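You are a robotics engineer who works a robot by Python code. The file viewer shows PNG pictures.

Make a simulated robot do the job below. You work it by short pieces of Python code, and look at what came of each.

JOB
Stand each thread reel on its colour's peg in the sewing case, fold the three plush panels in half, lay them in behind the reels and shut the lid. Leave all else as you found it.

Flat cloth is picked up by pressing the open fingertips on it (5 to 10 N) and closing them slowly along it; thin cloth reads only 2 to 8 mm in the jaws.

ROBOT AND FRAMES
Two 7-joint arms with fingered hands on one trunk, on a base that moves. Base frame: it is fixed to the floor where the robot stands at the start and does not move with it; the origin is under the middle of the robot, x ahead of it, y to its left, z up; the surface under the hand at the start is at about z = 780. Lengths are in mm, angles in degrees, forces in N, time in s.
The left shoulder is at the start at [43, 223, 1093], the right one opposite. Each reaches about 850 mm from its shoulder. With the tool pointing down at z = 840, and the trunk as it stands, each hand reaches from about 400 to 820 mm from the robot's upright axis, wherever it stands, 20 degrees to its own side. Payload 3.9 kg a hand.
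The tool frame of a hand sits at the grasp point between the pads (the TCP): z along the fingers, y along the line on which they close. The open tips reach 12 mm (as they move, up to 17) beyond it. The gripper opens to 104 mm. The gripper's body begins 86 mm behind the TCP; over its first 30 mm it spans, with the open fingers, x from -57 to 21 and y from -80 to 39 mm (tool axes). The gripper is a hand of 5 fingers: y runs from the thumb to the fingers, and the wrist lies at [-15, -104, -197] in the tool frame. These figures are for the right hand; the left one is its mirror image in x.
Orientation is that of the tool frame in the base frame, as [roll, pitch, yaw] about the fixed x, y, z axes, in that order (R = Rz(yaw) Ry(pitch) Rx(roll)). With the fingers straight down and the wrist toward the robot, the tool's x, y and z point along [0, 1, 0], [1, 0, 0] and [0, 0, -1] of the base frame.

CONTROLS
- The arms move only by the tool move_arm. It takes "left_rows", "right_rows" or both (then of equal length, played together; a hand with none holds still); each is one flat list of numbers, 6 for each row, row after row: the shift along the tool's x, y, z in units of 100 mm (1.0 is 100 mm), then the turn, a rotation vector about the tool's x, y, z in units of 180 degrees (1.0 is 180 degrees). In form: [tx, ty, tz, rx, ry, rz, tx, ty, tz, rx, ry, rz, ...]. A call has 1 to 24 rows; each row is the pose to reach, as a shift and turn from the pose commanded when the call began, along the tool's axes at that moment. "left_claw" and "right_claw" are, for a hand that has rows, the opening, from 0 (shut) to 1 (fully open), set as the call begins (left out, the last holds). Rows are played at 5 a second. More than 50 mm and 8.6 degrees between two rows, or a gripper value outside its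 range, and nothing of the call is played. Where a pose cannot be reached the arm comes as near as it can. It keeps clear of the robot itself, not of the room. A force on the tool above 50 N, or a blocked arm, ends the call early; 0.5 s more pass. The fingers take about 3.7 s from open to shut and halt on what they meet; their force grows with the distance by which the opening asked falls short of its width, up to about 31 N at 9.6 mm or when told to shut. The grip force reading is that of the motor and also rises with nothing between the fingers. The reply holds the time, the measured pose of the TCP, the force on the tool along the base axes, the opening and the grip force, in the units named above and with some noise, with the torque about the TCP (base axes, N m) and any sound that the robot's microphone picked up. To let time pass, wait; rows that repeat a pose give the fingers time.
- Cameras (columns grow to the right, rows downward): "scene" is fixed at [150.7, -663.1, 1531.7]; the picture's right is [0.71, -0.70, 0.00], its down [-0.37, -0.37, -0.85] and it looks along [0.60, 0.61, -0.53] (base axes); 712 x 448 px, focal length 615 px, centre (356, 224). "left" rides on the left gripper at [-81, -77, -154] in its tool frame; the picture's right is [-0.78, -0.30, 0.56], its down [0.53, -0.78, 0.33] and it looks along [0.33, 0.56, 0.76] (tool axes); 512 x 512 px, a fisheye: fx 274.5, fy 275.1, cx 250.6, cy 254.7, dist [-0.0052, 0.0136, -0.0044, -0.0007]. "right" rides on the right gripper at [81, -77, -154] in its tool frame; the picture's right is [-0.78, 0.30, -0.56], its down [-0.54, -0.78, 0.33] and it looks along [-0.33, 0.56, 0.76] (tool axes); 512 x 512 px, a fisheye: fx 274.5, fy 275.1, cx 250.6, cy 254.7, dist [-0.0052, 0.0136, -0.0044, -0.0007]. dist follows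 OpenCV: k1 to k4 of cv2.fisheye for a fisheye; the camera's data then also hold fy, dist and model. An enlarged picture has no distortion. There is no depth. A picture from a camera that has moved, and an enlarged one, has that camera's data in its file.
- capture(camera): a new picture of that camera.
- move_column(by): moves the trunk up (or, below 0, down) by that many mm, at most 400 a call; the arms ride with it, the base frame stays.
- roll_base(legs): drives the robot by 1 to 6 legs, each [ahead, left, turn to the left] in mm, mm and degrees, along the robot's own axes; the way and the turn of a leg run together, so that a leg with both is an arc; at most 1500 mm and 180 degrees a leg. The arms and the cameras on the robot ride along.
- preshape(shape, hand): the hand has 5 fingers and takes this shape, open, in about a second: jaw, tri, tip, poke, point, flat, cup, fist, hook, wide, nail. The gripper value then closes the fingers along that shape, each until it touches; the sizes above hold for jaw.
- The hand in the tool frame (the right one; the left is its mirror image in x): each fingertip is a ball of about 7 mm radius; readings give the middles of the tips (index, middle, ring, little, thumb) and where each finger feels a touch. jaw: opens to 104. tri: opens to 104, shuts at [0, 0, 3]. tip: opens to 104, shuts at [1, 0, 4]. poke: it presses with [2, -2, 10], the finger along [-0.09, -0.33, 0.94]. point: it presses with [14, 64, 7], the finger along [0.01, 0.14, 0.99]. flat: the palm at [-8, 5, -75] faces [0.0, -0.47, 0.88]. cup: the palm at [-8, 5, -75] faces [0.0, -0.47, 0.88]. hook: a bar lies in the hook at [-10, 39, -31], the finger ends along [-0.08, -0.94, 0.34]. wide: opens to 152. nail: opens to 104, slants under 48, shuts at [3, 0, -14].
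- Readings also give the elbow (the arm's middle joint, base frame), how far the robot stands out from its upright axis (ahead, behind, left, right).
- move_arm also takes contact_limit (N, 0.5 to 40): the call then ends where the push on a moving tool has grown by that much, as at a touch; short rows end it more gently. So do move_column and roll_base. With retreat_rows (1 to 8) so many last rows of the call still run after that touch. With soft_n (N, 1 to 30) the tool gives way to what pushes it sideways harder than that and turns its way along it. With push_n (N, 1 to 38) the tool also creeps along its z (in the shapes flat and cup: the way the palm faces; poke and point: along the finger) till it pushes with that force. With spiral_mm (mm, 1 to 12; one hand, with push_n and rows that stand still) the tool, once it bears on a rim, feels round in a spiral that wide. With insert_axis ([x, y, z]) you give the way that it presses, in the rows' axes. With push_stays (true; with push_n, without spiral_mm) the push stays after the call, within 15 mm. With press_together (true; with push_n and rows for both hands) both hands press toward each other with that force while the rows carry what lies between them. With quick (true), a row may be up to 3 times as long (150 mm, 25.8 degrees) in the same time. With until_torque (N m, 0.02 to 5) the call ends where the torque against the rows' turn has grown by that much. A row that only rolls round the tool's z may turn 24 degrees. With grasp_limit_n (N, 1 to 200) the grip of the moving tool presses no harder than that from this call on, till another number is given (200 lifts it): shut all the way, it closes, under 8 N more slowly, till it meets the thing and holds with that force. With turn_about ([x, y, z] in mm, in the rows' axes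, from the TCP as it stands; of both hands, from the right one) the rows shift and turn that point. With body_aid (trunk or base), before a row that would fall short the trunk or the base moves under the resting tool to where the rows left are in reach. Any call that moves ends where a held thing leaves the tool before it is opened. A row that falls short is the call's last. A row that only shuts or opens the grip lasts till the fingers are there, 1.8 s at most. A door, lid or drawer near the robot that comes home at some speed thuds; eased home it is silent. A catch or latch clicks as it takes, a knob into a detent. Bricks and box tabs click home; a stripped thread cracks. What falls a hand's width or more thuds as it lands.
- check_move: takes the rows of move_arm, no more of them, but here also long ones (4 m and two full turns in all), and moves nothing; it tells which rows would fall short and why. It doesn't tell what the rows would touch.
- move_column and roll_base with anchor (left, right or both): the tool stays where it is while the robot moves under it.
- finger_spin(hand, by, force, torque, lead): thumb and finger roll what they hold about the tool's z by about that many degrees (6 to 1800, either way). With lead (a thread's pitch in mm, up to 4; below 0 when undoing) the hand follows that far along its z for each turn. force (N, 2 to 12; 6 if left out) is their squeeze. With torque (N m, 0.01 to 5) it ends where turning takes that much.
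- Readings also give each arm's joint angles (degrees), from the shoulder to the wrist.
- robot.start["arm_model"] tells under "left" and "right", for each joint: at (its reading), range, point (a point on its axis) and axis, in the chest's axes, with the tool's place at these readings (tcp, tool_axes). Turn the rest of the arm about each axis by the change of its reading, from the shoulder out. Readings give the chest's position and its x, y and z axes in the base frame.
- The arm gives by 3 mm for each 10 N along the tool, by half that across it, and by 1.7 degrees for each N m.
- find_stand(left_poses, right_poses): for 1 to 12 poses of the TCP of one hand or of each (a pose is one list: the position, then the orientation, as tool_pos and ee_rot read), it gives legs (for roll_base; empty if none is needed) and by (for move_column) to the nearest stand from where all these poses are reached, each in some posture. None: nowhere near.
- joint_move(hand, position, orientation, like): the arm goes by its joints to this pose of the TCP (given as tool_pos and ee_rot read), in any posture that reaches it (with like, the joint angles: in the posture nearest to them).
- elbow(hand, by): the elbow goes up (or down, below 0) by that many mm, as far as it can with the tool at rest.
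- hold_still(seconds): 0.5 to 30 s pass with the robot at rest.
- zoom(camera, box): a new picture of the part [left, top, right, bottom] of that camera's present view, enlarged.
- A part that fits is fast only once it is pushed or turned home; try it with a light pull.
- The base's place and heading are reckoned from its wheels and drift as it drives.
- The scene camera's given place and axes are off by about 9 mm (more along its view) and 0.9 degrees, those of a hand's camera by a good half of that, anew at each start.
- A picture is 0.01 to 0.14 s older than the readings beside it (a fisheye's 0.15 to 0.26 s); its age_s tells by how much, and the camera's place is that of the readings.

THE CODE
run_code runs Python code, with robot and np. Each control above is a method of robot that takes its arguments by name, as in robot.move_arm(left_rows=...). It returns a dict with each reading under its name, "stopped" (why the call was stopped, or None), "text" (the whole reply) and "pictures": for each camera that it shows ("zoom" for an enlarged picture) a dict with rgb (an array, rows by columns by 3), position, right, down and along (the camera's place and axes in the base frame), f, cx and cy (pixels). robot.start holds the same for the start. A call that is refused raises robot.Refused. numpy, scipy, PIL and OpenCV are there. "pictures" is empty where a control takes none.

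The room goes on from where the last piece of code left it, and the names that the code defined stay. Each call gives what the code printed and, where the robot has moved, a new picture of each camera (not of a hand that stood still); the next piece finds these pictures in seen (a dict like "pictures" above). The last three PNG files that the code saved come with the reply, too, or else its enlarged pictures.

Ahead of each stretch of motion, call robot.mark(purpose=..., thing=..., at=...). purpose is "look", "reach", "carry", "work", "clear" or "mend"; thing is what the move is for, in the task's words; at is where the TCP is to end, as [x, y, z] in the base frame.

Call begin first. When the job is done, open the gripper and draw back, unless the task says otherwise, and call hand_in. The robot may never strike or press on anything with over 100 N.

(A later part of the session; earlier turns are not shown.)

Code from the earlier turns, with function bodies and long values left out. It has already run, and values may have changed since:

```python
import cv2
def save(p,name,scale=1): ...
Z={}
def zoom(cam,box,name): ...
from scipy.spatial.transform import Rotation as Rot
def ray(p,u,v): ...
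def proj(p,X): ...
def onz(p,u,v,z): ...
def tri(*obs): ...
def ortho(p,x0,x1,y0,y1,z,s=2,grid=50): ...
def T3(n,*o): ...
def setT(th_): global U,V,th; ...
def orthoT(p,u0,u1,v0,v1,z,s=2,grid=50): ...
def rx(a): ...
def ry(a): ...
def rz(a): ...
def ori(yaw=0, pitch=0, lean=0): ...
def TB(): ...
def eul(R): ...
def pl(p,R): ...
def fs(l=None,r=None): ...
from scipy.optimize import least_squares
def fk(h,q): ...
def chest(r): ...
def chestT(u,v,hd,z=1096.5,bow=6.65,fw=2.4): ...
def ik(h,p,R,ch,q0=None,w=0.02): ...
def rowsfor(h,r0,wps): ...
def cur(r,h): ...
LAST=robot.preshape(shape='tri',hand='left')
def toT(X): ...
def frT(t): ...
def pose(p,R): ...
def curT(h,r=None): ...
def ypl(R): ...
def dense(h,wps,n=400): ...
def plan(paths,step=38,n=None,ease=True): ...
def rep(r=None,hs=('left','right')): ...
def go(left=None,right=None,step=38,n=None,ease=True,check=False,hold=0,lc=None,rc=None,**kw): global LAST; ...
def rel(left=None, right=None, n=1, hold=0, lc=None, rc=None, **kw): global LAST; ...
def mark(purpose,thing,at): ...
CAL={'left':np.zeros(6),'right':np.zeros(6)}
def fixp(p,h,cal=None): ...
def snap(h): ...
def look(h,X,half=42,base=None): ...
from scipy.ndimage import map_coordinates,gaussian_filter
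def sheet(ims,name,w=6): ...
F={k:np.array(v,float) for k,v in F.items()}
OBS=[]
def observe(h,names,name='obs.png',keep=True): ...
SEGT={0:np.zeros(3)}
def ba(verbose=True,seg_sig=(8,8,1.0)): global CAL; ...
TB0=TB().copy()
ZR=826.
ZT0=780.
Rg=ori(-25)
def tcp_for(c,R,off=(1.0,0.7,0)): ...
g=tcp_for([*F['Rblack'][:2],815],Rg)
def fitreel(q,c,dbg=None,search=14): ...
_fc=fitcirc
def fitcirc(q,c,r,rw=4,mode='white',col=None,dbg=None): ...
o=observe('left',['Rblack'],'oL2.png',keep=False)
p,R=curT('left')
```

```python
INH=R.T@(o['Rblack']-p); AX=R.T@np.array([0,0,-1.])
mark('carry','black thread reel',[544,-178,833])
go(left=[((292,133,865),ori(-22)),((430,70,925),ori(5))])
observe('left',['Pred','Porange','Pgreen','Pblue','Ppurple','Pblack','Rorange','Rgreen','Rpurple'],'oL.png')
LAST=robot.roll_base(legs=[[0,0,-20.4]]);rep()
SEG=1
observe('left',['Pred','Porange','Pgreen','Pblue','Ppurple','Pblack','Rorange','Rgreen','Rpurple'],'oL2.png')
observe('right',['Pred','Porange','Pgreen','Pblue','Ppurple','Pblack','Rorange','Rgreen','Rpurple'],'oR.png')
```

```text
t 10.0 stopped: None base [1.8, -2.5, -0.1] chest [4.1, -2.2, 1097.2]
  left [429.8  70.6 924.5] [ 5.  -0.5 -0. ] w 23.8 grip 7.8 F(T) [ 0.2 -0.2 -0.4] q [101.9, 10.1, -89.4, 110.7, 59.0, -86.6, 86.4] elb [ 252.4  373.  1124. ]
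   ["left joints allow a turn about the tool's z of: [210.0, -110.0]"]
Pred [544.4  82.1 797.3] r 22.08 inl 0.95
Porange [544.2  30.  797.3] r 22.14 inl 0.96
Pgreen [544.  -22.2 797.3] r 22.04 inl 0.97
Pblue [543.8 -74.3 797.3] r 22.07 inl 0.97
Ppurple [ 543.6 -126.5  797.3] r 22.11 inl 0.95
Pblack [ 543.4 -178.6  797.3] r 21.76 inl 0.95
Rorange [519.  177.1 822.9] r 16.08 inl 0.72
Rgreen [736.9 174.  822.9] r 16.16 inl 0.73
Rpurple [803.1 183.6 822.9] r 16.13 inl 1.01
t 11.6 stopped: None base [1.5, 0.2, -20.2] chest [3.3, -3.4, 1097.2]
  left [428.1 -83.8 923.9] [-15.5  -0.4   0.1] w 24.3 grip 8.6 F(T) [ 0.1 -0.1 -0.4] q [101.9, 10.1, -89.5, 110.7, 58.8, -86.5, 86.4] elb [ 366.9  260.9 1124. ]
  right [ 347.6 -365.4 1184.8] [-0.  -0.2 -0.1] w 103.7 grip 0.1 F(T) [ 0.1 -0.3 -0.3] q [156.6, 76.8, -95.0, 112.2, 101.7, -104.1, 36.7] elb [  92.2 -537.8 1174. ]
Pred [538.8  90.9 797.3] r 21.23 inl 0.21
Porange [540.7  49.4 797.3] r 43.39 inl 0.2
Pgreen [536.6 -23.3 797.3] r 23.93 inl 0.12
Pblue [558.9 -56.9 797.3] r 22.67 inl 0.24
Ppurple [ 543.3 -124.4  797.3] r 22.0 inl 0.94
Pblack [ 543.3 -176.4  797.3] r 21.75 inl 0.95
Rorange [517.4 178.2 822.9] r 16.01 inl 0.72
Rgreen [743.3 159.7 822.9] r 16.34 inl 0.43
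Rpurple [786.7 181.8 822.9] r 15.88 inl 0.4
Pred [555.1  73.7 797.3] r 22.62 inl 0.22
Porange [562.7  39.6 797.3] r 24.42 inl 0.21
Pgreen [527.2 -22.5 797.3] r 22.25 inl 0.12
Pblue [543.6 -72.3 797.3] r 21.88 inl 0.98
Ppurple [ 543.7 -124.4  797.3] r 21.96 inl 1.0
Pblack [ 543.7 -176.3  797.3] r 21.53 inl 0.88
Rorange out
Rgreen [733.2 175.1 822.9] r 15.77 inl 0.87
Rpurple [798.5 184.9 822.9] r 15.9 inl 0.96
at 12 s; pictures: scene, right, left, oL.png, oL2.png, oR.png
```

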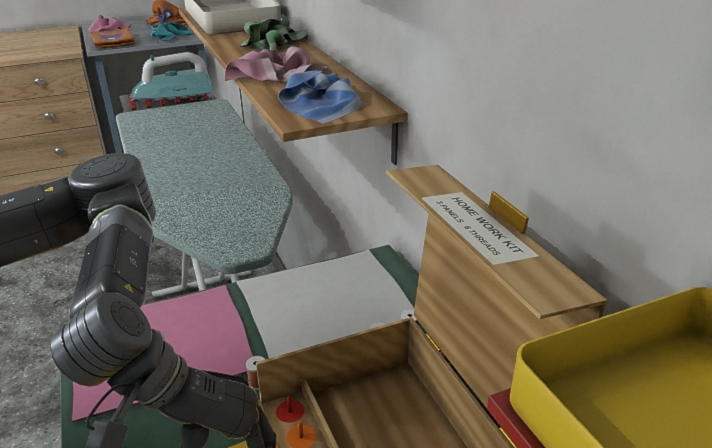

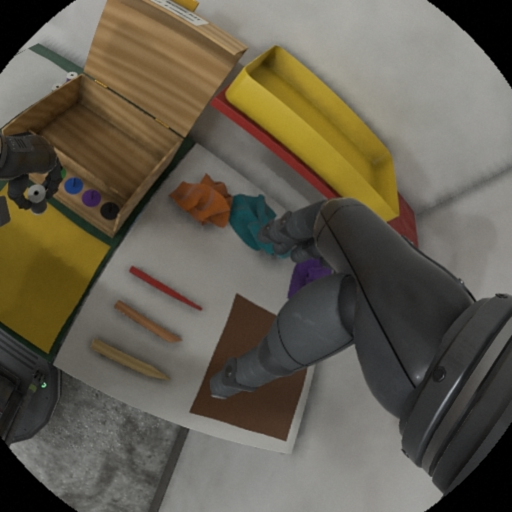

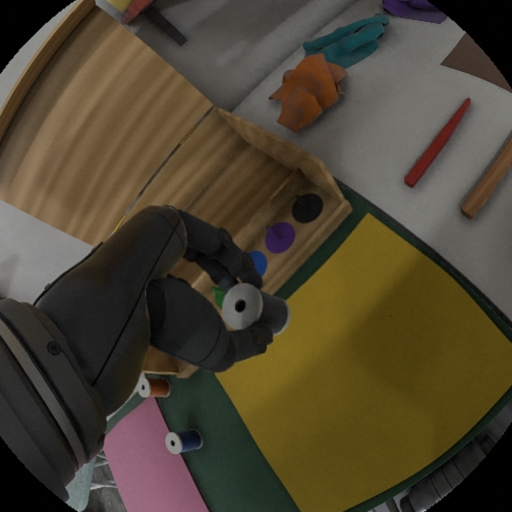

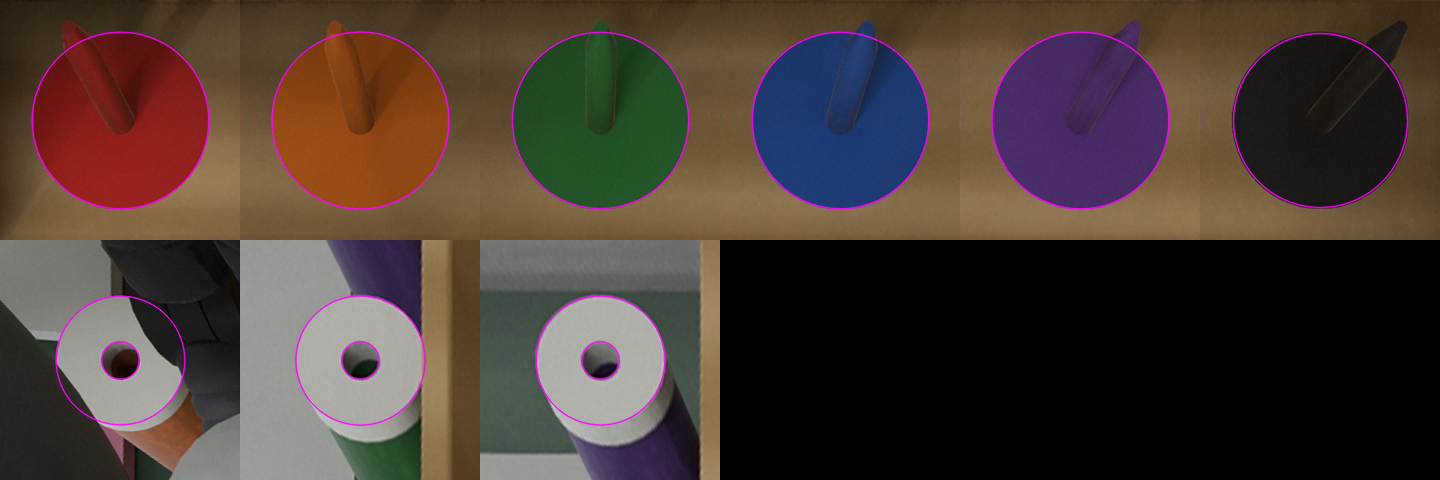

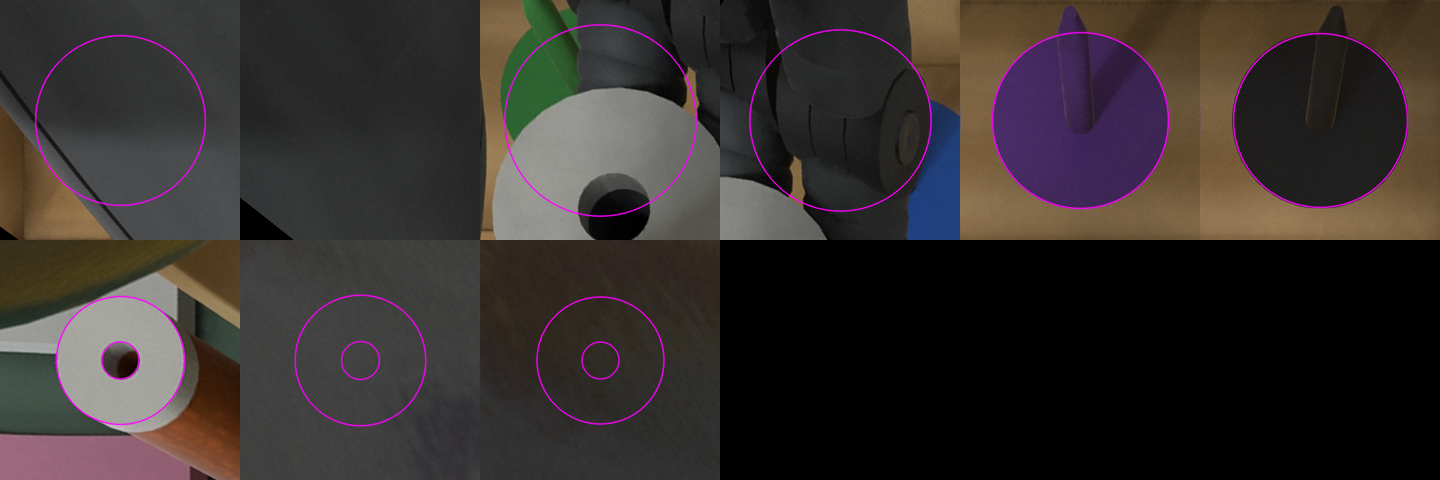

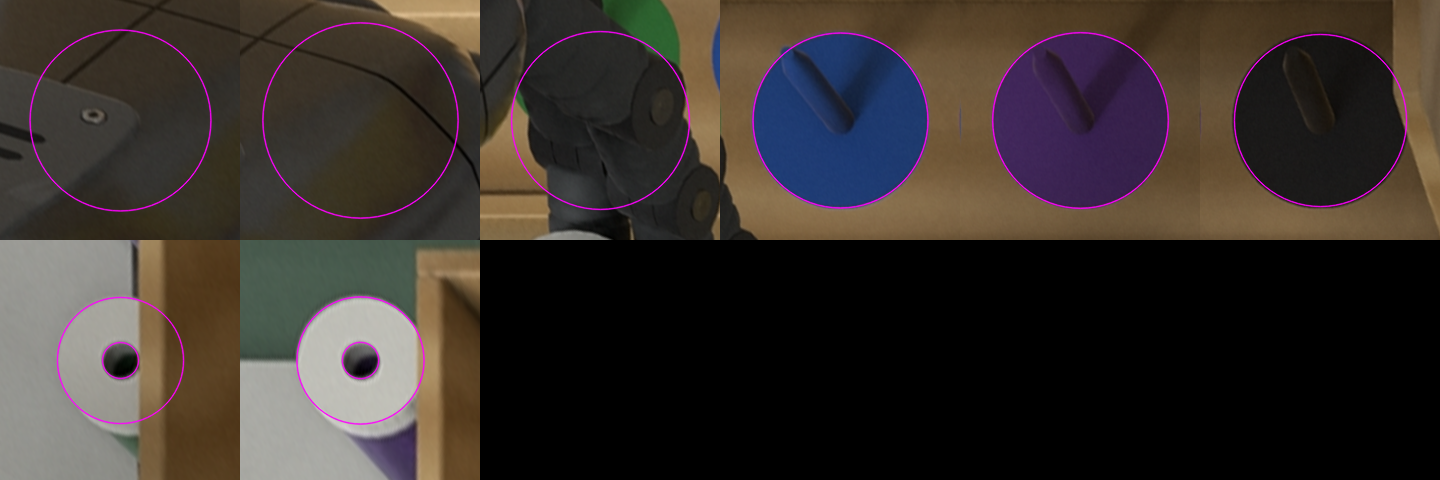

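```python
ba()
def now(X):
    X=F[X] if isinstance(X,str) else np.array(X,float)
    s=SEGT.get(SEG,np.zeros(3));c0=np.array([545,-45,0.]);return rz(s[2])@(X-c0)+c0+np.r_[s[:2],0]
def toolcam(z,h):
    q=fixp(z,h);p,R=curT(h);t=dict(q)
    # nominal camera pose in the tool frame, z flipped so that 'up' is positive
    M=np.diag([1,-1,-1.])
    t['position']=M@R.T@(q['position']-p)
    for k in ['right','down','along']:t[k]=M@R.T@q[k]
    return t,M
def inhand(h,guess,name='ih.png'):
    p,R=curT(h);z=look(h,p+R@(guess+[0,0,15]),55);t,M=toolcam(z,h);dbg=[]
    c,r,inl=fitreel(t,M@guess,dbg,search=6)
    out=M@c;print('in hand',out,'r',round(r,2),round(inl,2))
    im=z['rgb'].copy();a=np.linspace(0,6.283,60)
    for L in (0,H_REEL):
        pts=out+AX*L+16*np.stack([np.cos(a),np.sin(a),0*a],1)
        for uv in proj(t,pts@M.T):cv2.circle(im,tuple(int(round(x)) for x in uv),1,(255,0,255),-1)
    save(im,name);return out
H_REEL=43
INH=inhand('left',INH)
# peg tip from the ortho views
def ov(p,h,segs,name,s=1):
    q=fixp(p,h) if h else p;im=cv2.resize(p['rgb'],None,fx=s,fy=s,interpolation=cv2.INTER_CUBIC)
    for a,b in segs:
        pts=np.linspace(a,b,max(2,int(np.linalg.norm(np.array(a)-b)/4)))
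        for uv in proj(q,pts):
            if np.all(np.abs(uv)<3000):cv2.circle(im,tuple(int(round((x+.5)*s-.5)) for x in uv),1,(0,255,255),-1)
    save(im,name)
zz=look('left',now('Pblack')+[0,10,20],70);Z['c1']=zz;save(zz,'c1.png')
zz=look('right',now('Pblack')+[0,10,20],40);Z['c2']=zz;save(zz,'c2.png')
def triT(*o):return tri(*[(fixp(Z[a] if isinstance(a,str) else a,h),u,v) for a,h,u,v in o])
print('FLtop',triT(('b1','left',60,293),('b2','right',90,39)))
print('lipL',triT(('b1','left',93,321),('b2','right',91,108)))
print('div',triT(('b1','left',76,189),('b2','right',198,66)))
print('redtip',triT(('b1','left',139,236),('b2','right',184,109)))
print('BLtop',triT(('z1','left',222,128),('a2','right',90,340)))
print('BLfloor',triT(('z1','left',279,202),('a2','right',75,387)))
for n_,a,b in [('apronFL',(44,381),(133,114)),('apronBL',(44,349),(189,133)),('apronFR',(474,155),(367,436)),('apronBR',(393,136),(387,413)),('tabL',(131,274),(287,230)),('tabR',(200,231),(329,290))]:
    print(n_,triT(('a1','left',*a),('a2','right',*b)))
```

```text
cal {'left': array([ 2.28, -1.33, -2.63,  0.21,  0.05,  0.09]), 'right': array([ 1.14,  0.81,  1.76, -0.23, -0.3 ,  0.06])} sd [1.94 1.77 2.27 0.14 0.11 0.18 2.37 1.96 2.56 0.17 0.17 0.19]
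zP,zR,rP,rR [797.51 823.28  21.98  16.03] [2.95 2.96 0.06 0.05]
rms 0.3044890094612089 {0: array([0., 0., 0.]), 1: array([-0.29,  2.29,  0.25])}
{'Pblack': array([ 542.89, -179.17,  797.51]), 'Pblue': array([543.41, -75.15, 797.51]), 'Pgreen': array([543.57, -23.13, 797.51]), 'Porange': array([543.78,  28.87, 797.51]), 'Ppurple': array([ 543.16, -127.19,  797.51]), 'Pred': array([544.04,  80.92, 797.51]), 'Rblack': array([287.94, 134.24, 823.28]), 'Rblue': array([417.05, 161.79, 823.28]), 'Rgreen': array([734.96, 171.81, 823.28]), 'Rorange': array([518.76, 175.55, 823.28]), 'Rpurple': array([800.32, 181.18, 823.28])}
in hand [ 0.5 -1.2 -7.6] r 15.98 1.01
FLtop (array([509.3, 118.4, 878.9]), [0.1, 0.1])
lipL (array([502.1, 118.2, 802.3]), [0.7, 0.7])
div (array([577.3, 111.2, 821.6]), [0.4, 0.4])
redtip (array([543.9,  80.6, 828.1]), [0.0, 0.0])
BLtop (array([769.5, 117.3, 876.2]), [2.2, 2.2])
BLfloor (array([767.3, 111.1, 778.6]), [2.7, 2.7])
apronFL (array([ 717.8,  115.4, 1154. ]), [1.0, 1.0])
apronBL (array([ 796. ,  114.9, 1147.1]), [0.2, 0.2])
apronFR (array([ 716.5, -217.2, 1152.9]), [0.2, 0.2])
apronBR (array([ 794.7, -217.9, 1145.8]), [0.0, 0.0])
tabL (array([ 797.6,  -17. , 1168.9]), [0.5, 0.5])
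tabR (array([ 796.3,  -85.2, 1168.2]), [0.4, 0.4])
at 12 s; pictures: ih.png, c1.png, c2.png
```

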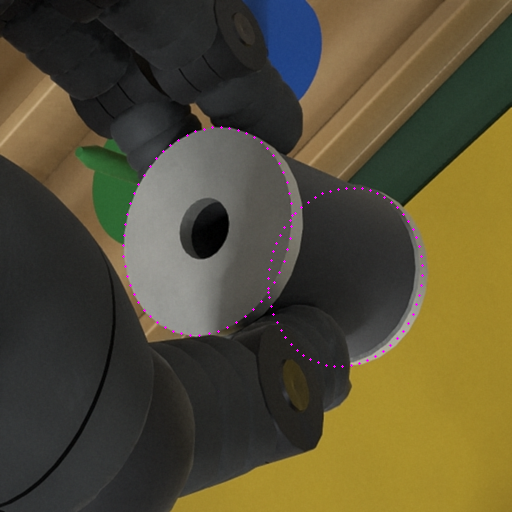

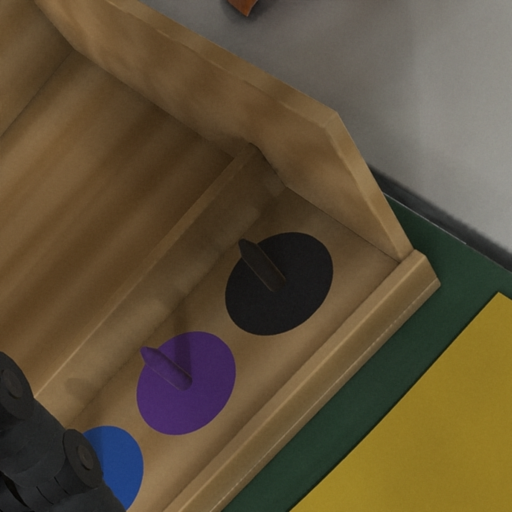

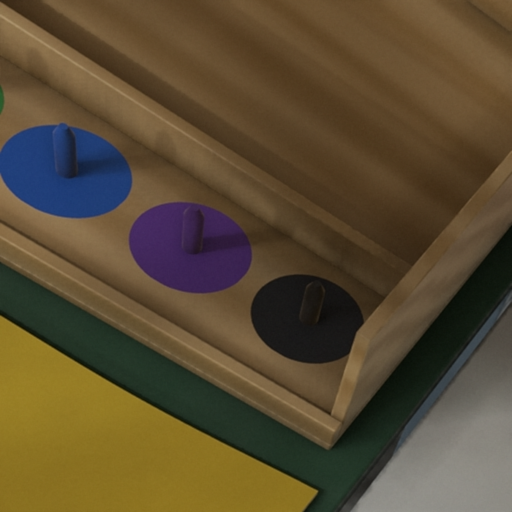

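```python
def upright(yaw,ax=None):
    # orientation at this yaw with the held reel's axis straight down
    ax=AX if ax is None else ax
    R=ori(yaw);d=R@ax;r=np.cross(d,[0,0,-1.]);return Rot.from_rotvec(r/np.linalg.norm(r)*np.arcsin(np.linalg.norm(r))).as_matrix()@R
def over(peg,zb,R):
    b=INH+AX*H_REEL;return np.r_[now(peg)[:2],zb]-R@b
Rp=upright(-5)
W=[(over('Pblack',872,Rp)+[-25,18,0],ori(-7)),(over('Pblack',836,Rp),Rp)]
go(left=W+[(over('Pblack',797,Rp),Rp)],check=True)
go(left=W,step=30)
o=observe('left',['Pblack','Ppurple'],'oL.png')
p,R=curT('left');print('bottom',p+R@(INH+AX*H_REEL),'peg',now('Pblack'))
save(look('left',now('Pblack')+[0,0,40],70),'c1.png');save(look('right',now('Pblack')+[0,0,40],40),'c2.png')
```

```text
7 rows; every row is in reach
left fingertips at the last pose, as now bent (base frame): [[458.0, -372.0, 829.0], [467.0, -356.0, 829.0], [454.0, -332.0, 898.0], [458.0, -321.0, 903.0], [427.0, -348.0, 830.0]]
t 13.8 stopped: None base [1.5, 0.2, -20.2] chest [3.0, -4.3, 1097.4]
  left [ 544.3 -177.6  871.4] [-5.1  0.5 -0. ] w 24.3 grip 8.3 F(T) [-0.2  0.  -0.2] q [95.7, -11.0, -93.7, 67.9, 53.8, -77.2, 79.1] elb [ 360.   142.1 1088. ]
   ["left joints allow a turn about the tool's z of: [100.0, -30.0]"]
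Pblack [ 542.6 -178.3  797.5] r 21.94 inl 0.41
Ppurple [ 555.  -135.6  797.5] r 21.96 inl 0.23
bottom [ 543.2 -176.9  836. ] peg [ 543.2 -176.9  797.5]
at 14 s; pictures: scene, left, oL.png, c1.png, c2.png
```

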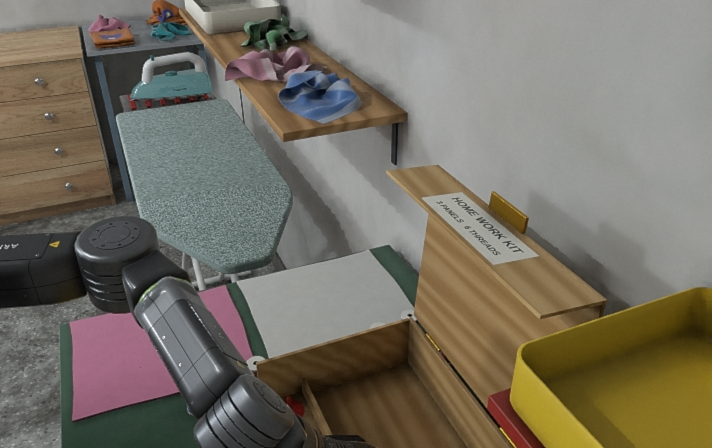

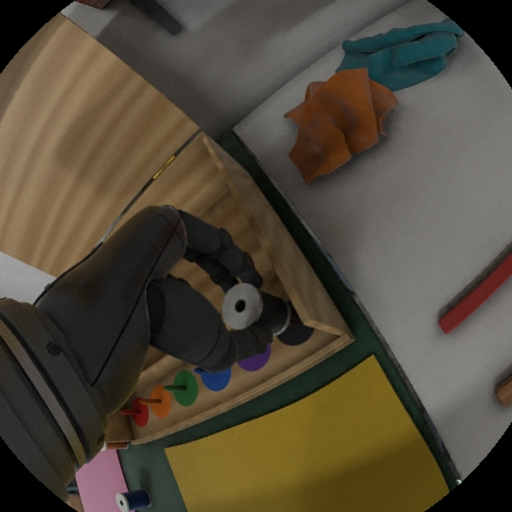

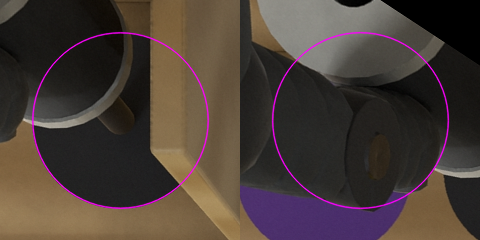

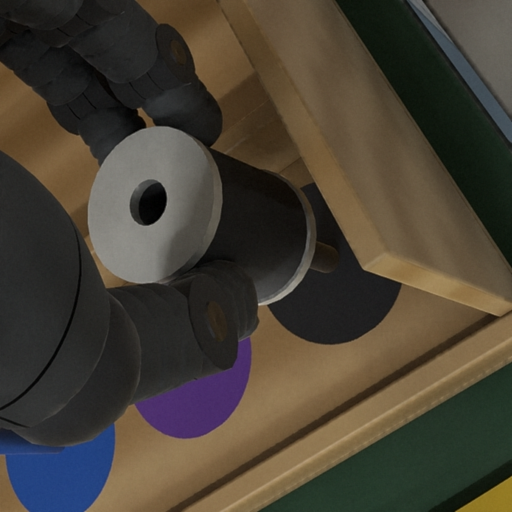

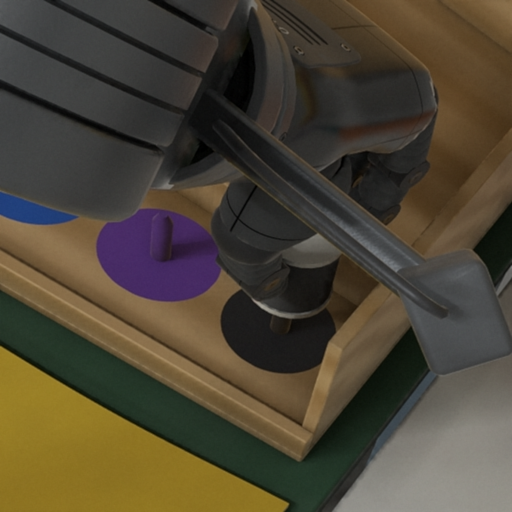

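```python
def lower(h,dxy,dz=-41,lim=5):
    global LAST
    R=curT(h)[1];rows=[]
    for f_,z in ((1,-4),(1,-10),(1,-18),(1,-26),(1,-33),(1,dz+3),(1,dz)):rows+=[float(x) for x in R.T@np.array([dxy[0]*f_,dxy[1]*f_,z])/100]+[0.,0.,0.]
    LAST=robot.move_arm(**{h+'_rows':rows},contact_limit=lim);rep(hs=[h])
    p,R=curT(h);print('bottom',p+R@(INH+AX*H_REEL))
lower('left',[-0.4,-1.0])
inhand('left',INH)
```

```text
t 15.8 stopped: None base [1.5, 0.2, -20.2] chest [3.0, -4.2, 1097.0]
  left [ 543.7 -178.7  832.9] [-5.1  0.5 -0. ] w 22.4 grip 7.8 F(T) [0.5 0.2 3.4] q [90.0, -11.4, -93.3, 66.7, 48.0, -76.3, 79.3] elb [ 357.9  139.2 1055. ]
   ["left joints allow a turn about the tool's z of: [100.0, -30.0]"]
bottom [ 542.6 -178.   797.5]
in hand [ 0.2 -1.7 -7.6] r 16.07 0.95
at 16 s; pictures: scene, left, ih.png
```

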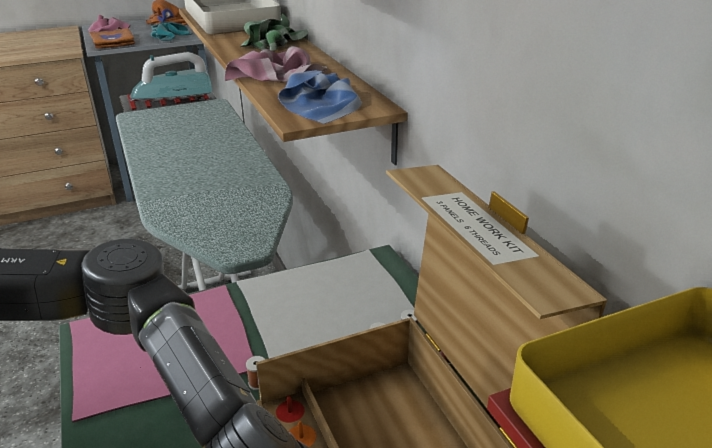

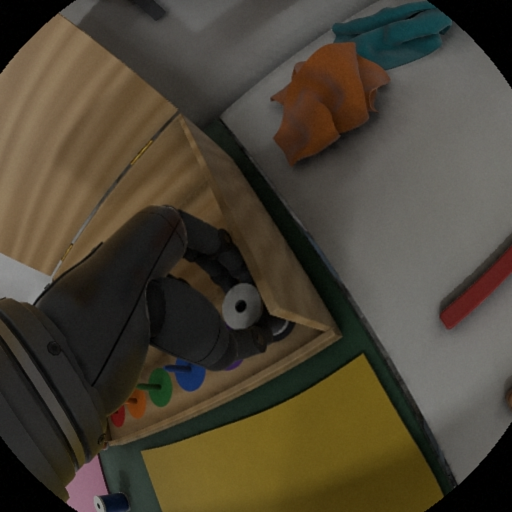

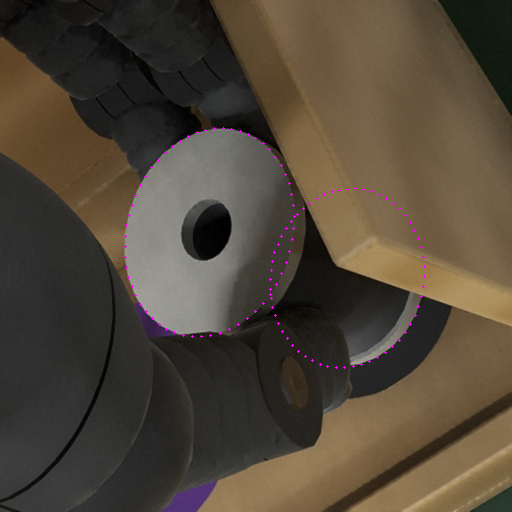

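```python
def release(h,thing,c=0.41):
    p,R=curT(h);mark('clear',thing,p+[0,0,50])
    rel(**{h:[0,0,1.5]},n=3,**{h[0]+'c':c})
def grip(h,name):
    global INH,AX
    rel(**{h:[0,0,0]},n=3,**{h[0]+'c':0.0},grasp_limit_n=8)
    p,R=curT(h);AX=R.T@np.array([0,0,-1.])
    g=R.T@(now(name)-p)
    if abs(AX[2])>0.995:INH=inhand(h,g)
    else:INH=g
release('left','black thread reel')
p,R=curT('left');Rg=ori(-15);g=tcp_for([*now('Rblue')[:2],815.5],Rg,(0.6,-1.0,0))
mark('reach','blue thread reel',g)
go(left=[(p+[0,0,30],R),(p+[-12,18,68],R),((440,80,905),ori(-12)),(g+[0,0,45],Rg),(g,Rg)],lc=0.47)
observe('left',['Rblue','Pred','Porange','Pgreen','Pblue','Ppurple'],'oL.png')
```

```text
t 18.0 stopped: None base [1.5, 0.2, -20.2] chest [2.4, -4.1, 1096.9]
  left [ 540.7 -179.6  832.4] [-5.1  0.3 -0. ] w 44.3 grip 0.1 F(T) [-4.9  0.1  0.3] q [89.9, -11.4, -93.3, 66.9, 48.0, -76.5, 79.5] elb [ 357.9  139.2 1055. ]
   ["left joints allow a turn about the tool's z of: [100.0, -30.0]"]
t 21.8 stopped: None base [1.5, 0.2, -20.2] chest [3.2, -2.0, 1096.6]
  left [418.7 163.3 814.3] [-14.6   0.2   0.2] w 49.7 grip 0.0 F(T) [-0.3 -0.1  0.1] q [84.3, 58.2, -94.5, 132.8, 40.2, -67.4, 70.1] elb [ 227.2  491.7 1051. ]
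   ["left joints allow a turn about the tool's z of: [230.0, -100.0]"]
Rblue [418.3 162.6 823.3] r 16.02 inl 0.95
Pred [546.7  80.2 797.5] r 21.95 inl 0.94
Porange [547.5  28.2 797.5] r 22.0 inl 0.94
Pgreen [548.2 -23.7 797.5] r 21.85 inl 0.95
Pblue [548.9 -75.7 797.5] r 21.9 inl 0.95
Ppurple [ 549.6 -127.6  797.5] r 21.92 inl 0.94
at 22 s; pictures: scene, left, oL.png
```

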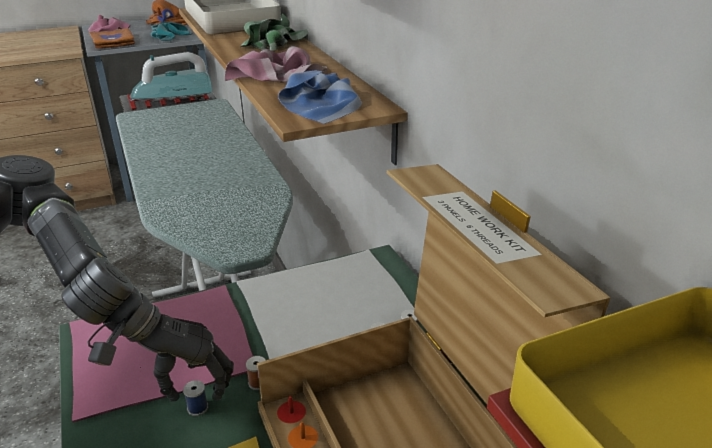

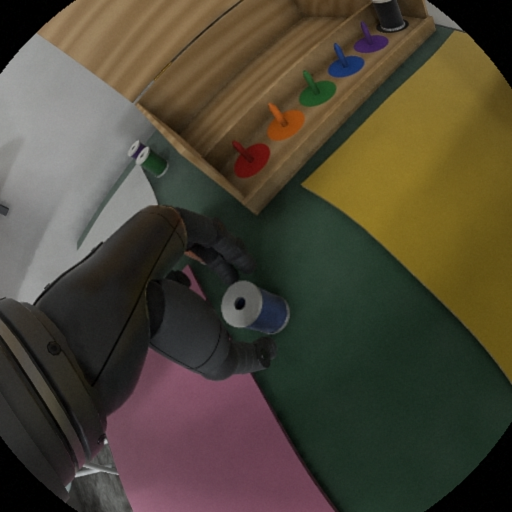

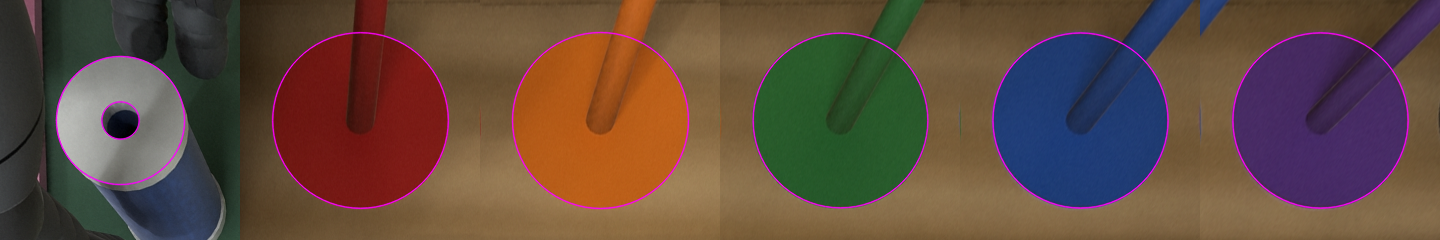

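```python
OBS[:]=[o for o in OBS if not (o['n'][0]=='P' and o['t']>15)]
F={k:now(k) for k in F};SEGT_old=dict(SEGT);SEG=99
def pegs_update(o,names=None):
    order=['red','orange','green','blue','purple','black'];ks=[k for k in (names or o) if k[0]=='P']
    idx=np.array([order.index(k[1:]) for k in ks]);X=np.array([o[k][:2] for k in ks])
    if len(ks)>=3:
        d=np.polyfit(idx,X,1)[0];d=d/np.linalg.norm(d)*52
    else:d=(F['Pblack']-F['Pred'])[:2]/5
    c=(X-idx[:,None]*d).mean(0)
    for i,k in enumerate(order):F['P'+k][:2]=c+i*d
    print('pegs',F['Pred'],F['Pblack'])
o=observe('right',['Pred','Porange','Pgreen','Pblue','Ppurple'],'oR.png',keep=False)
pegs_update(o)
Z['d1']=look('left',[578,111,820],30);save(Z['d1'],'d1.png')
Z['d2']=look('right',[578,111,820],22);save(Z['d2'],'d2.png')
```

```text
Pred [544.2  80.9 797.5] r 21.91 inl 0.94
Porange [545.   28.8 797.5] r 22.04 inl 0.94
Pgreen [545.7 -23.2 797.5] r 21.84 inl 0.97
Pblue [546.5 -75.2 797.5] r 21.94 inl 0.98
Ppurple [ 547.2 -127.3  797.5] r 22.0 inl 1.0
pegs [544.2  80.8 797.5] [ 548.  -179.2  797.5]
at 22 s; pictures: oR.png, d1.png, d2.png
```

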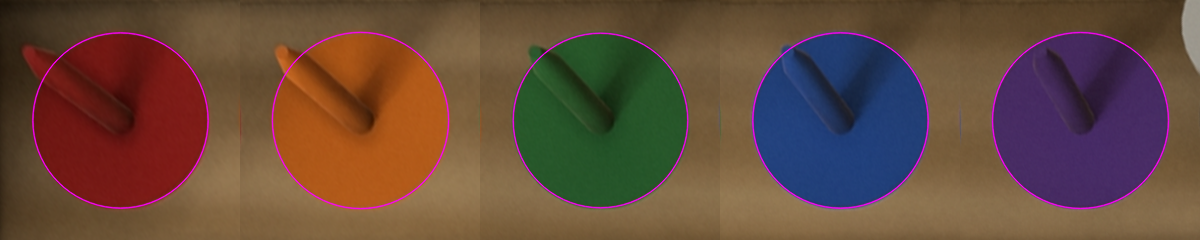

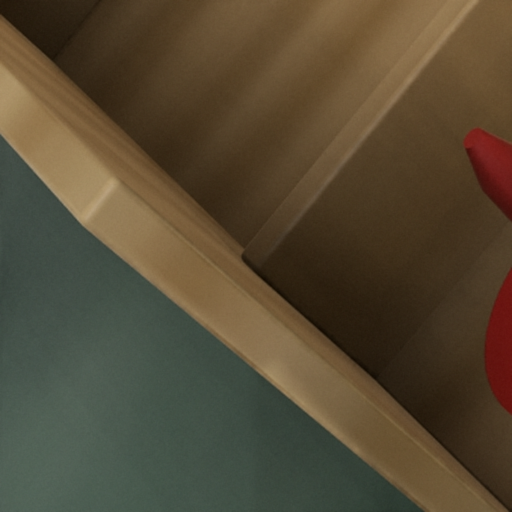

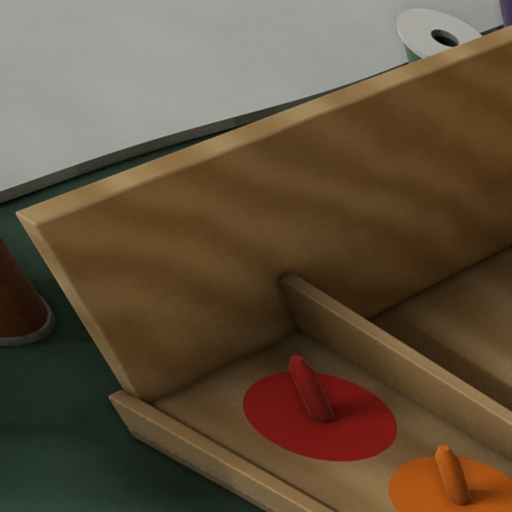

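```python
print('div top front',triT(('d1','left',256,263),('d2','right',283,280)))
print('div base front',triT(('d1','left',376,378),('d2','right',300,332)))
print('red tip',triT(('d1','left',473,136),('d2','right',296,359)))
print('wall FL top outer',triT(('d1','left',83,221),('d2','right',16,213)),'inner',triT(('d1','left',115,180),('d2','right',35,222)))
```

```text
div top front (array([573.8, 110.9, 825.2]), [0.6, 0.6])
div base front (array([572.6, 111.7, 798.8]), [0.8, 0.8])
red tip (array([543.2,  80. , 830.9]), [0.6, 0.6])
wall FL top outer (array([507.5, 116.8, 880.2]), [0.2, 0.2]) inner (array([508.1, 112. , 880.2]), [0.1, 0.1])
at 22 s; pictures: none, as the robot has not moved
```

```python
def grip(h,name,d=(0,0,0)):
    global INH,AX
    R=curT(h)[1];t=[float(x) for x in R.T@np.array(d,float)/100]+[0.,0.,0.]
    globals()['LAST']=robot.move_arm(**{h+'_rows':t*3,h+'_claw':0.0},grasp_limit_n=8);rep(hs=[h])
    p,R=curT(h);AX=R.T@np.array([0,0,-1.])
    g=R.T@(now(name)-p)
    if abs(AX[2])>0.995:INH=inhand(h,g)
    else:INH=g
grip('left','Rblue',(0,0,5))
assert 15<LAST['left_width']<34
p,R=curT('left');Rp=upright(-8);t=over('Pblue',838,Rp)
mark('carry','blue thread reel',t-[0,0,40])
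go(left=[(p+[3,-3,40],R),((465,50,895),ori(-12)),(t+[-18,14,14],Rp),(t,Rp)])
o=observe('left',['Pblue','Ppurple'],'oL.png',keep=False)
INH=inhand('left',INH)
p,R=curT('left');print('bottom',p+R@(INH+AX*H_REEL),'peg',now('Pblue'))
```

```text
t 22.9 stopped: None base [1.5, 0.2, -20.2] chest [3.2, -2.0, 1096.6]
  left [419.1 163.3 819.3] [-14.6   0.3   0.2] w 26.2 grip 0.7 F(T) [ 0.1  0.  -0.2] q [84.8, 58.3, -94.0, 133.0, 41.1, -67.7, 69.8] elb [ 227.2  491.7 1053. ]
   ["left joints allow a turn about the tool's z of: [230.0, -100.0]"]
in hand [-1.3 -1.8 -4. ] r 15.97 0.95
t 25.5 stopped: None base [1.5, 0.2, -20.2] chest [3.5, -3.6, 1096.7]
  left [547.2 -75.8 876.1] [-8.2  0.  -0. ] w 21.6 grip 8.4 F(T) [-0.2 -0.1  0.2] q [93.8, 8.0, -89.7, 87.5, 51.7, -78.5, 75.0] elb [ 369.2  249.1 1077. ]
   ["left joints allow a turn about the tool's z of: [120.0, -80.0]"]
Pblue [549.8 -77.9 797.5] r 18.97 inl 0.37
Ppurple [ 547.8 -128.1  797.5] r 22.01 inl 1.0
in hand [ 1.6  5.5 -4. ] r 14.08 0.39
bottom [552.7 -74.8 837.1] peg [546.5 -75.2 797.5]
at 26 s; pictures: scene, left, oL.png, ih.png
```

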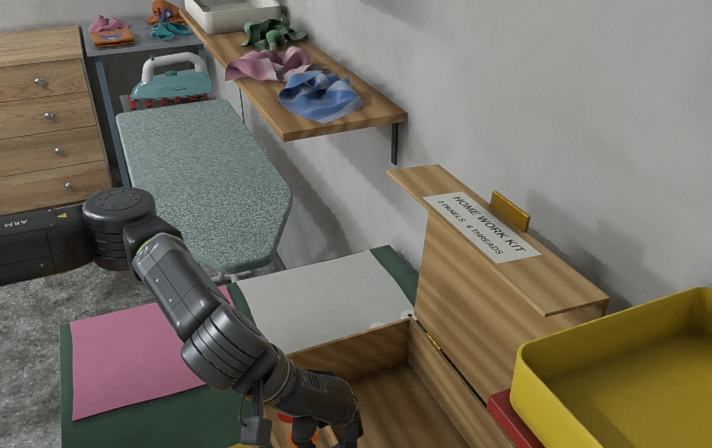

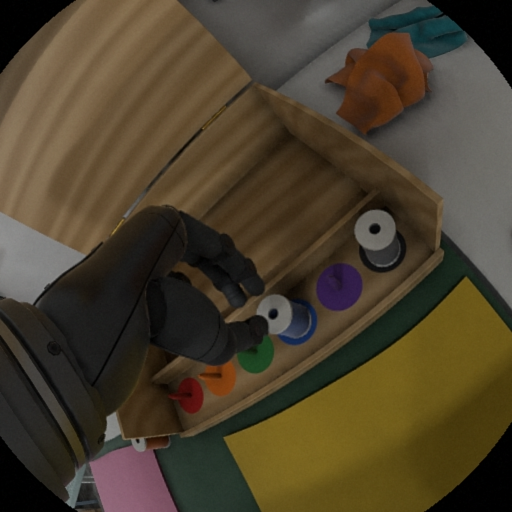

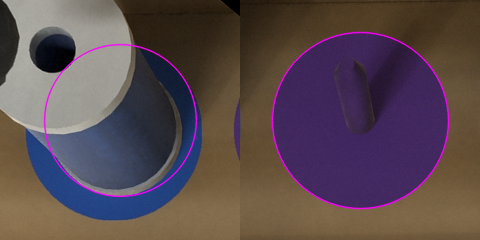

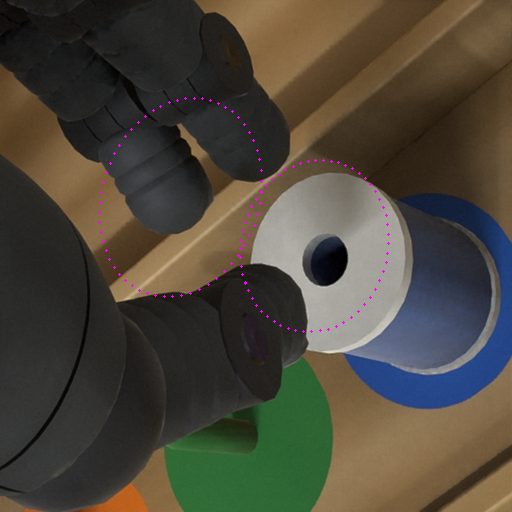

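```python
print(LAST['text'])
F['Rblue']=np.r_[F['Pblue'][:2],840.5];F['Rblack']=np.r_[F['Pblack'][:2],840.5]
o=observe('left',['Rblue','Rblack','Ppurple'],'oL.png',keep=False);print(F['Pblue'],F['Pblack'])
o2=observe('right',['Rblue','Rblack','Ppurple','Pgreen','Porange','Pred'],'oR.png',keep=False)
save(look('right',F['Pblue']+[0,-20,30],45),'c2.png')
```

```text
clock: 25.5
left_tool_pos: [486.0, -262.6, 876.1]
left_ee_rot: [180.0, 0.0, 61.3]
left_force: [-0.2, 0.0, 0.2]
left_ft_torque: [0.0, -0.02, 0.02]
left_width: 21.6
left_finger_force: 8.4
left_shape: tri
left_fingertips: [[-8.1, 10.7, 2.6], [9.2, 11.8, 1.6], [24.7, -3.8, -65.2], [36.8, -5.3, -70.7], [-1.3, -13.1, 0.5]]
left_joint angles: [93.8, 8.0, -89.7, 87.5, 51.7, -78.5, 75.0]
left_elbow: [433.0, 104.0, 1077.0]
right_tool_pos: [197.4, -464.0, 1184.9]
right_ee_rot: [-179.8, -0.1, 69.5]
right_force: [-0.1, -0.1, 0.5]
right_ft_torque: [0.02, 0.04, 0.01]
right_width: 103.7
right_finger_force: 0.2
right_shape: jaw
right_fingertips: [[6.1, 58.4, 3.2], [-11.5, 58.3, 3.7], [-28.0, 59.8, -0.5], [-43.2, 57.7, -18.7], [-0.4, -59.2, 1.5]]
right_joint angles: [156.7, 76.7, -95.0, 112.2, 101.7, -104.3, 36.7]
right_elbow: [-100.9, -536.0, 1174.0]
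left joints allow a turn about the tool's z of: [120.0, -80.0]
trunk travel left (down, up): [-213.0, 178.0]
robot x, y, heading: [1.5, 0.2, -20.2]
stands out: [600.0, 410.0, 300.0, 610.0]
chest position: [3.5, -3.6, 1096.7]
chest axes: [[0.9311, -0.346, -0.1157], [0.3486, 0.9373, 0.002], [0.1078, -0.0422, 0.9933]]
Rblue [546.9 -76.8 840.5] r 16.07 inl 0.78
Rblack [ 547.5 -180.3  840.5] r 16.04 inl 1.01
Ppurple [ 547.3 -128.1  797.5] r 22.02 inl 1.0
[546.5 -75.2 797.5] [ 548.  -179.2  797.5]
Rblue [546.9 -76.  840.5] r 16.03 inl 0.71
Rblack [ 547.3 -179.3  840.5] r 16.04 inl 1.01
Ppurple [ 547.3 -127.1  797.5] r 21.96 inl 1.0
Pgreen [545.8 -23.1 797.5] r 21.82 inl 0.84
Porange [545.1  28.8 797.5] r 22.03 inl 0.94
Pred [544.3  80.9 797.5] r 21.91 inl 0.93
at 26 s; pictures: oL.png, oR.png, c2.png
```

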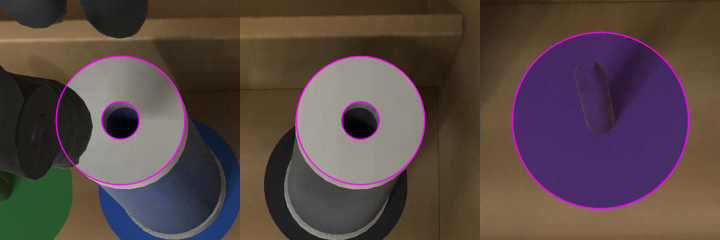

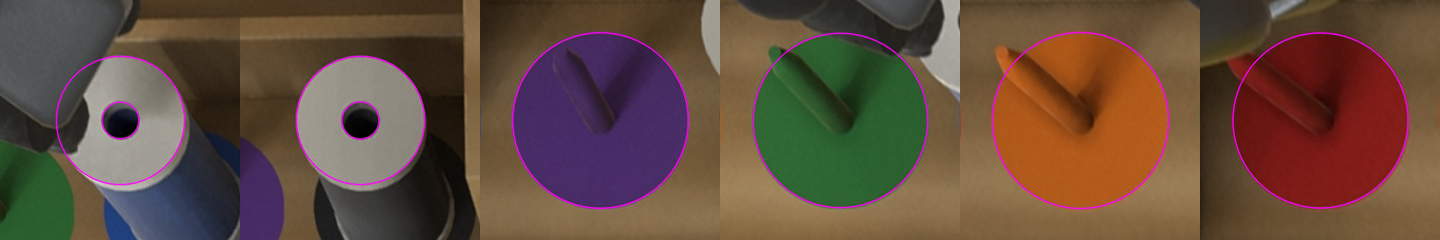

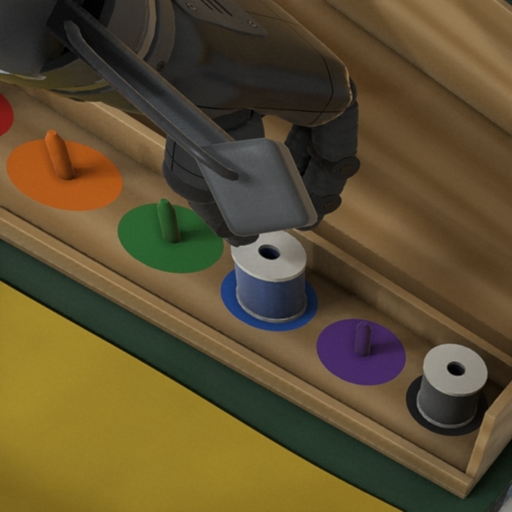

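```python
p,R=curT('left');Rg=ori(-12);g=tcp_for([*F['Rorange'][:2],814.5],Rg,(0.0,-1.0,0))
mark('reach','orange thread reel',g)
go(left=[(p+[-8,30,32],R),((515,100,935),ori(-10)),(g+[0,-8,85],Rg),(g+[0,0,40],Rg),(g,Rg)],lc=0.47)
o=observe('left',['Rorange'],'oL.png',keep=False);F['Rorange']=o['Rorange']
p,R=curT('left');print('off',R.T@(F['Rorange']-p))
def grip(h,name,d=(0,0,0)):
    global INH,AX
    R=curT(h)[1];t=[float(x) for x in R.T@np.array(d,float)/100]+[0.,0.,0.]
    globals()['LAST']=robot.move_arm(**{h+'_rows':t*7,h+'_claw':0.0},grasp_limit_n=8);rep(hs=[h]);print(LAST[h+'_fingertips'])
    p,R=curT(h);AX=R.T@np.array([0,0,-1.])
    g=R.T@(now(name)-p)
    if abs(AX[2])>0.995:INH=inhand(h,g)
    else:INH=g
if np.linalg.norm((R.T@(F['Rorange']-p))[:2]-[0,-1])<4:grip('left','Rorange')
```

```text
t 28.6 stopped: None base [1.5, 0.2, -20.2] chest [3.3, -2.0, 1097.8]
  left [519.6 177.7 813.3] [-12.1   0.3  -0. ] w 46.7 grip 0.1 F(T) [-0.1 -0.   0.1] q [84.2, 51.7, -90.2, 112.1, 47.8, -61.1, 58.7] elb [ 255.3  468.  1047. ]
   ["left joints allow a turn about the tool's z of: [200.0, -130.0]"]
Rorange [515.9 174.5 823.3] r 15.53 inl 0.87
off [ -4.   -2.9 -10. ]
at 29 s; pictures: scene, left, oL.png
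```

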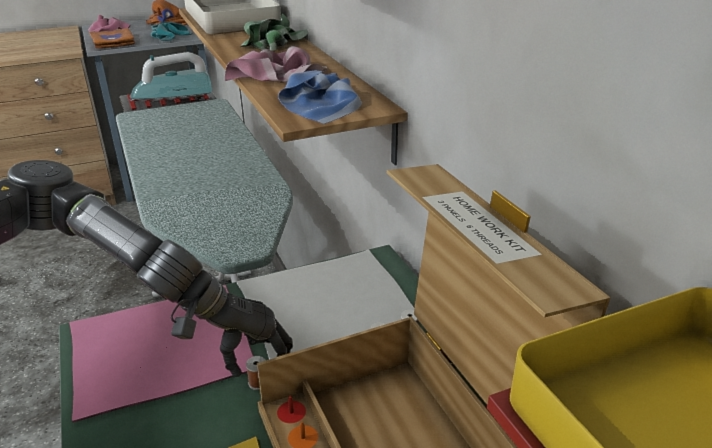

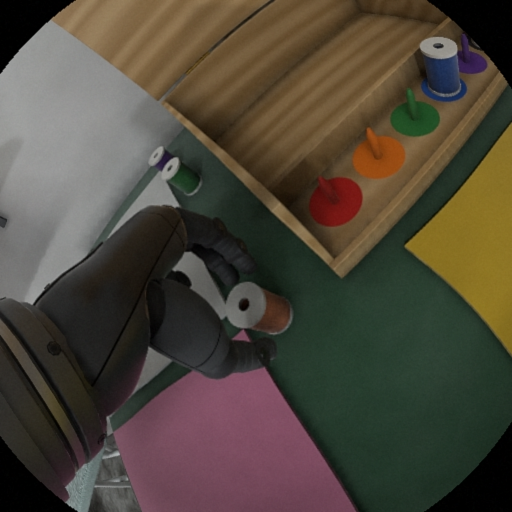

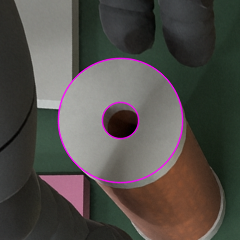

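```python
F['Rorange']=np.array([518.,177.,823.3])
o=observe('left',['Rorange','Pred','Porange','Pgreen'],'oL.png',keep=False)
r=robot.capture(camera='left');print(r['text'][:300]);print(r['pictures']['left']['age_s'],toT(r['pictures']['left']['position']))
print(F['Pred'],F['Porange'])
```

```text
Rorange [515.9 174.5 823.3] r 15.53 inl 0.87
Pred [542.5  80.4 797.5] r 21.45 inl 0.94
Porange [543.3  29.7 797.5] r 21.5 inl 0.94
Pgreen [544.  -21.  797.5] r 21.36 inl 0.94
taken
0.203 [425.8 114.6 967. ]
[544.2  80.8 797.5] [545.   28.8 797.5]
at 29 s; pictures: oL.png
```

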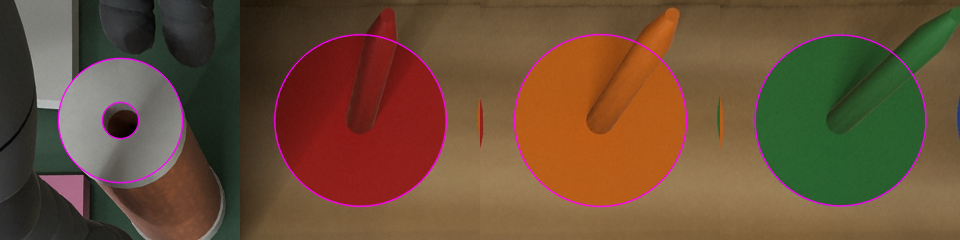

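```python
F['Rorange']=np.array([518.8,176.4,823.3])
grip('left','Rorange')
assert 18<LAST['left_width']<34
p,R=curT('left');Rp=upright(-8);t=over('Porange',838,Rp)
mark('carry','orange thread reel',t-[0,0,40])
go(left=[(p+[-12,0,45],R),((478,125,915),ori(-10)),(t+[-25,18,32],Rp),(t,Rp)],hold=1)
o=observe('left',['Porange','Pgreen'],'oL.png',keep=False)
INH=inhand('left',INH)
p,R=curT('left');print('bottom',p+R@(INH+AX*H_REEL),'peg',F['Porange'],F['Pgreen'])
```

```text
t 31.4 stopped: None base [1.5, 0.2, -20.2] chest [3.2, -2.0, 1097.8]
  left [519.2 178.1 813.7] [-12.1   0.4  -0. ] w 24.0 grip 8.1 F(T) [-0.3 -0.1  0. ] q [84.2, 51.8, -90.2, 112.2, 47.8, -61.1, 58.7] elb [ 255.3  468.  1047. ]
   ["left joints allow a turn about the tool's z of: [200.0, -130.0]"]
[[-9.2, 19.2, 4.1], [8.9, 18.0, 3.9], [24.7, -5.1, -65.2], [37.2, -5.9, -70.1], [0.1, -20.6, 2.7]]
in hand [-1.9  0.7 -9.6] r 16.03 0.86
t 34.0 stopped: None base [1.5, 0.2, -20.2] chest [3.3, -3.0, 1097.9]
  left [544.8  31.3 870.7] [-8.   0.1  0.1] w 24.0 grip 7.9 F(T) [ 0.1  0.  -0.1] q [91.7, 26.0, -88.5, 101.1, 50.8, -76.4, 71.2] elb [ 344.3  349.7 1069. ]
   ["left joints allow a turn about the tool's z of: [150.0, -140.0]"]
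Porange [544.4  28.2 797.5] r 21.97 inl 0.72
Pgreen [545.2 -23.6 797.5] r 21.84 inl 1.0
in hand [-1.7  0.3 -9.6] r 16.05 0.93
bottom [544.7  29.5 837.3] peg [545.   28.8 797.5] [545.7 -23.2 797.5]
at 34 s; pictures: scene, left, oL.png, ih.png
```

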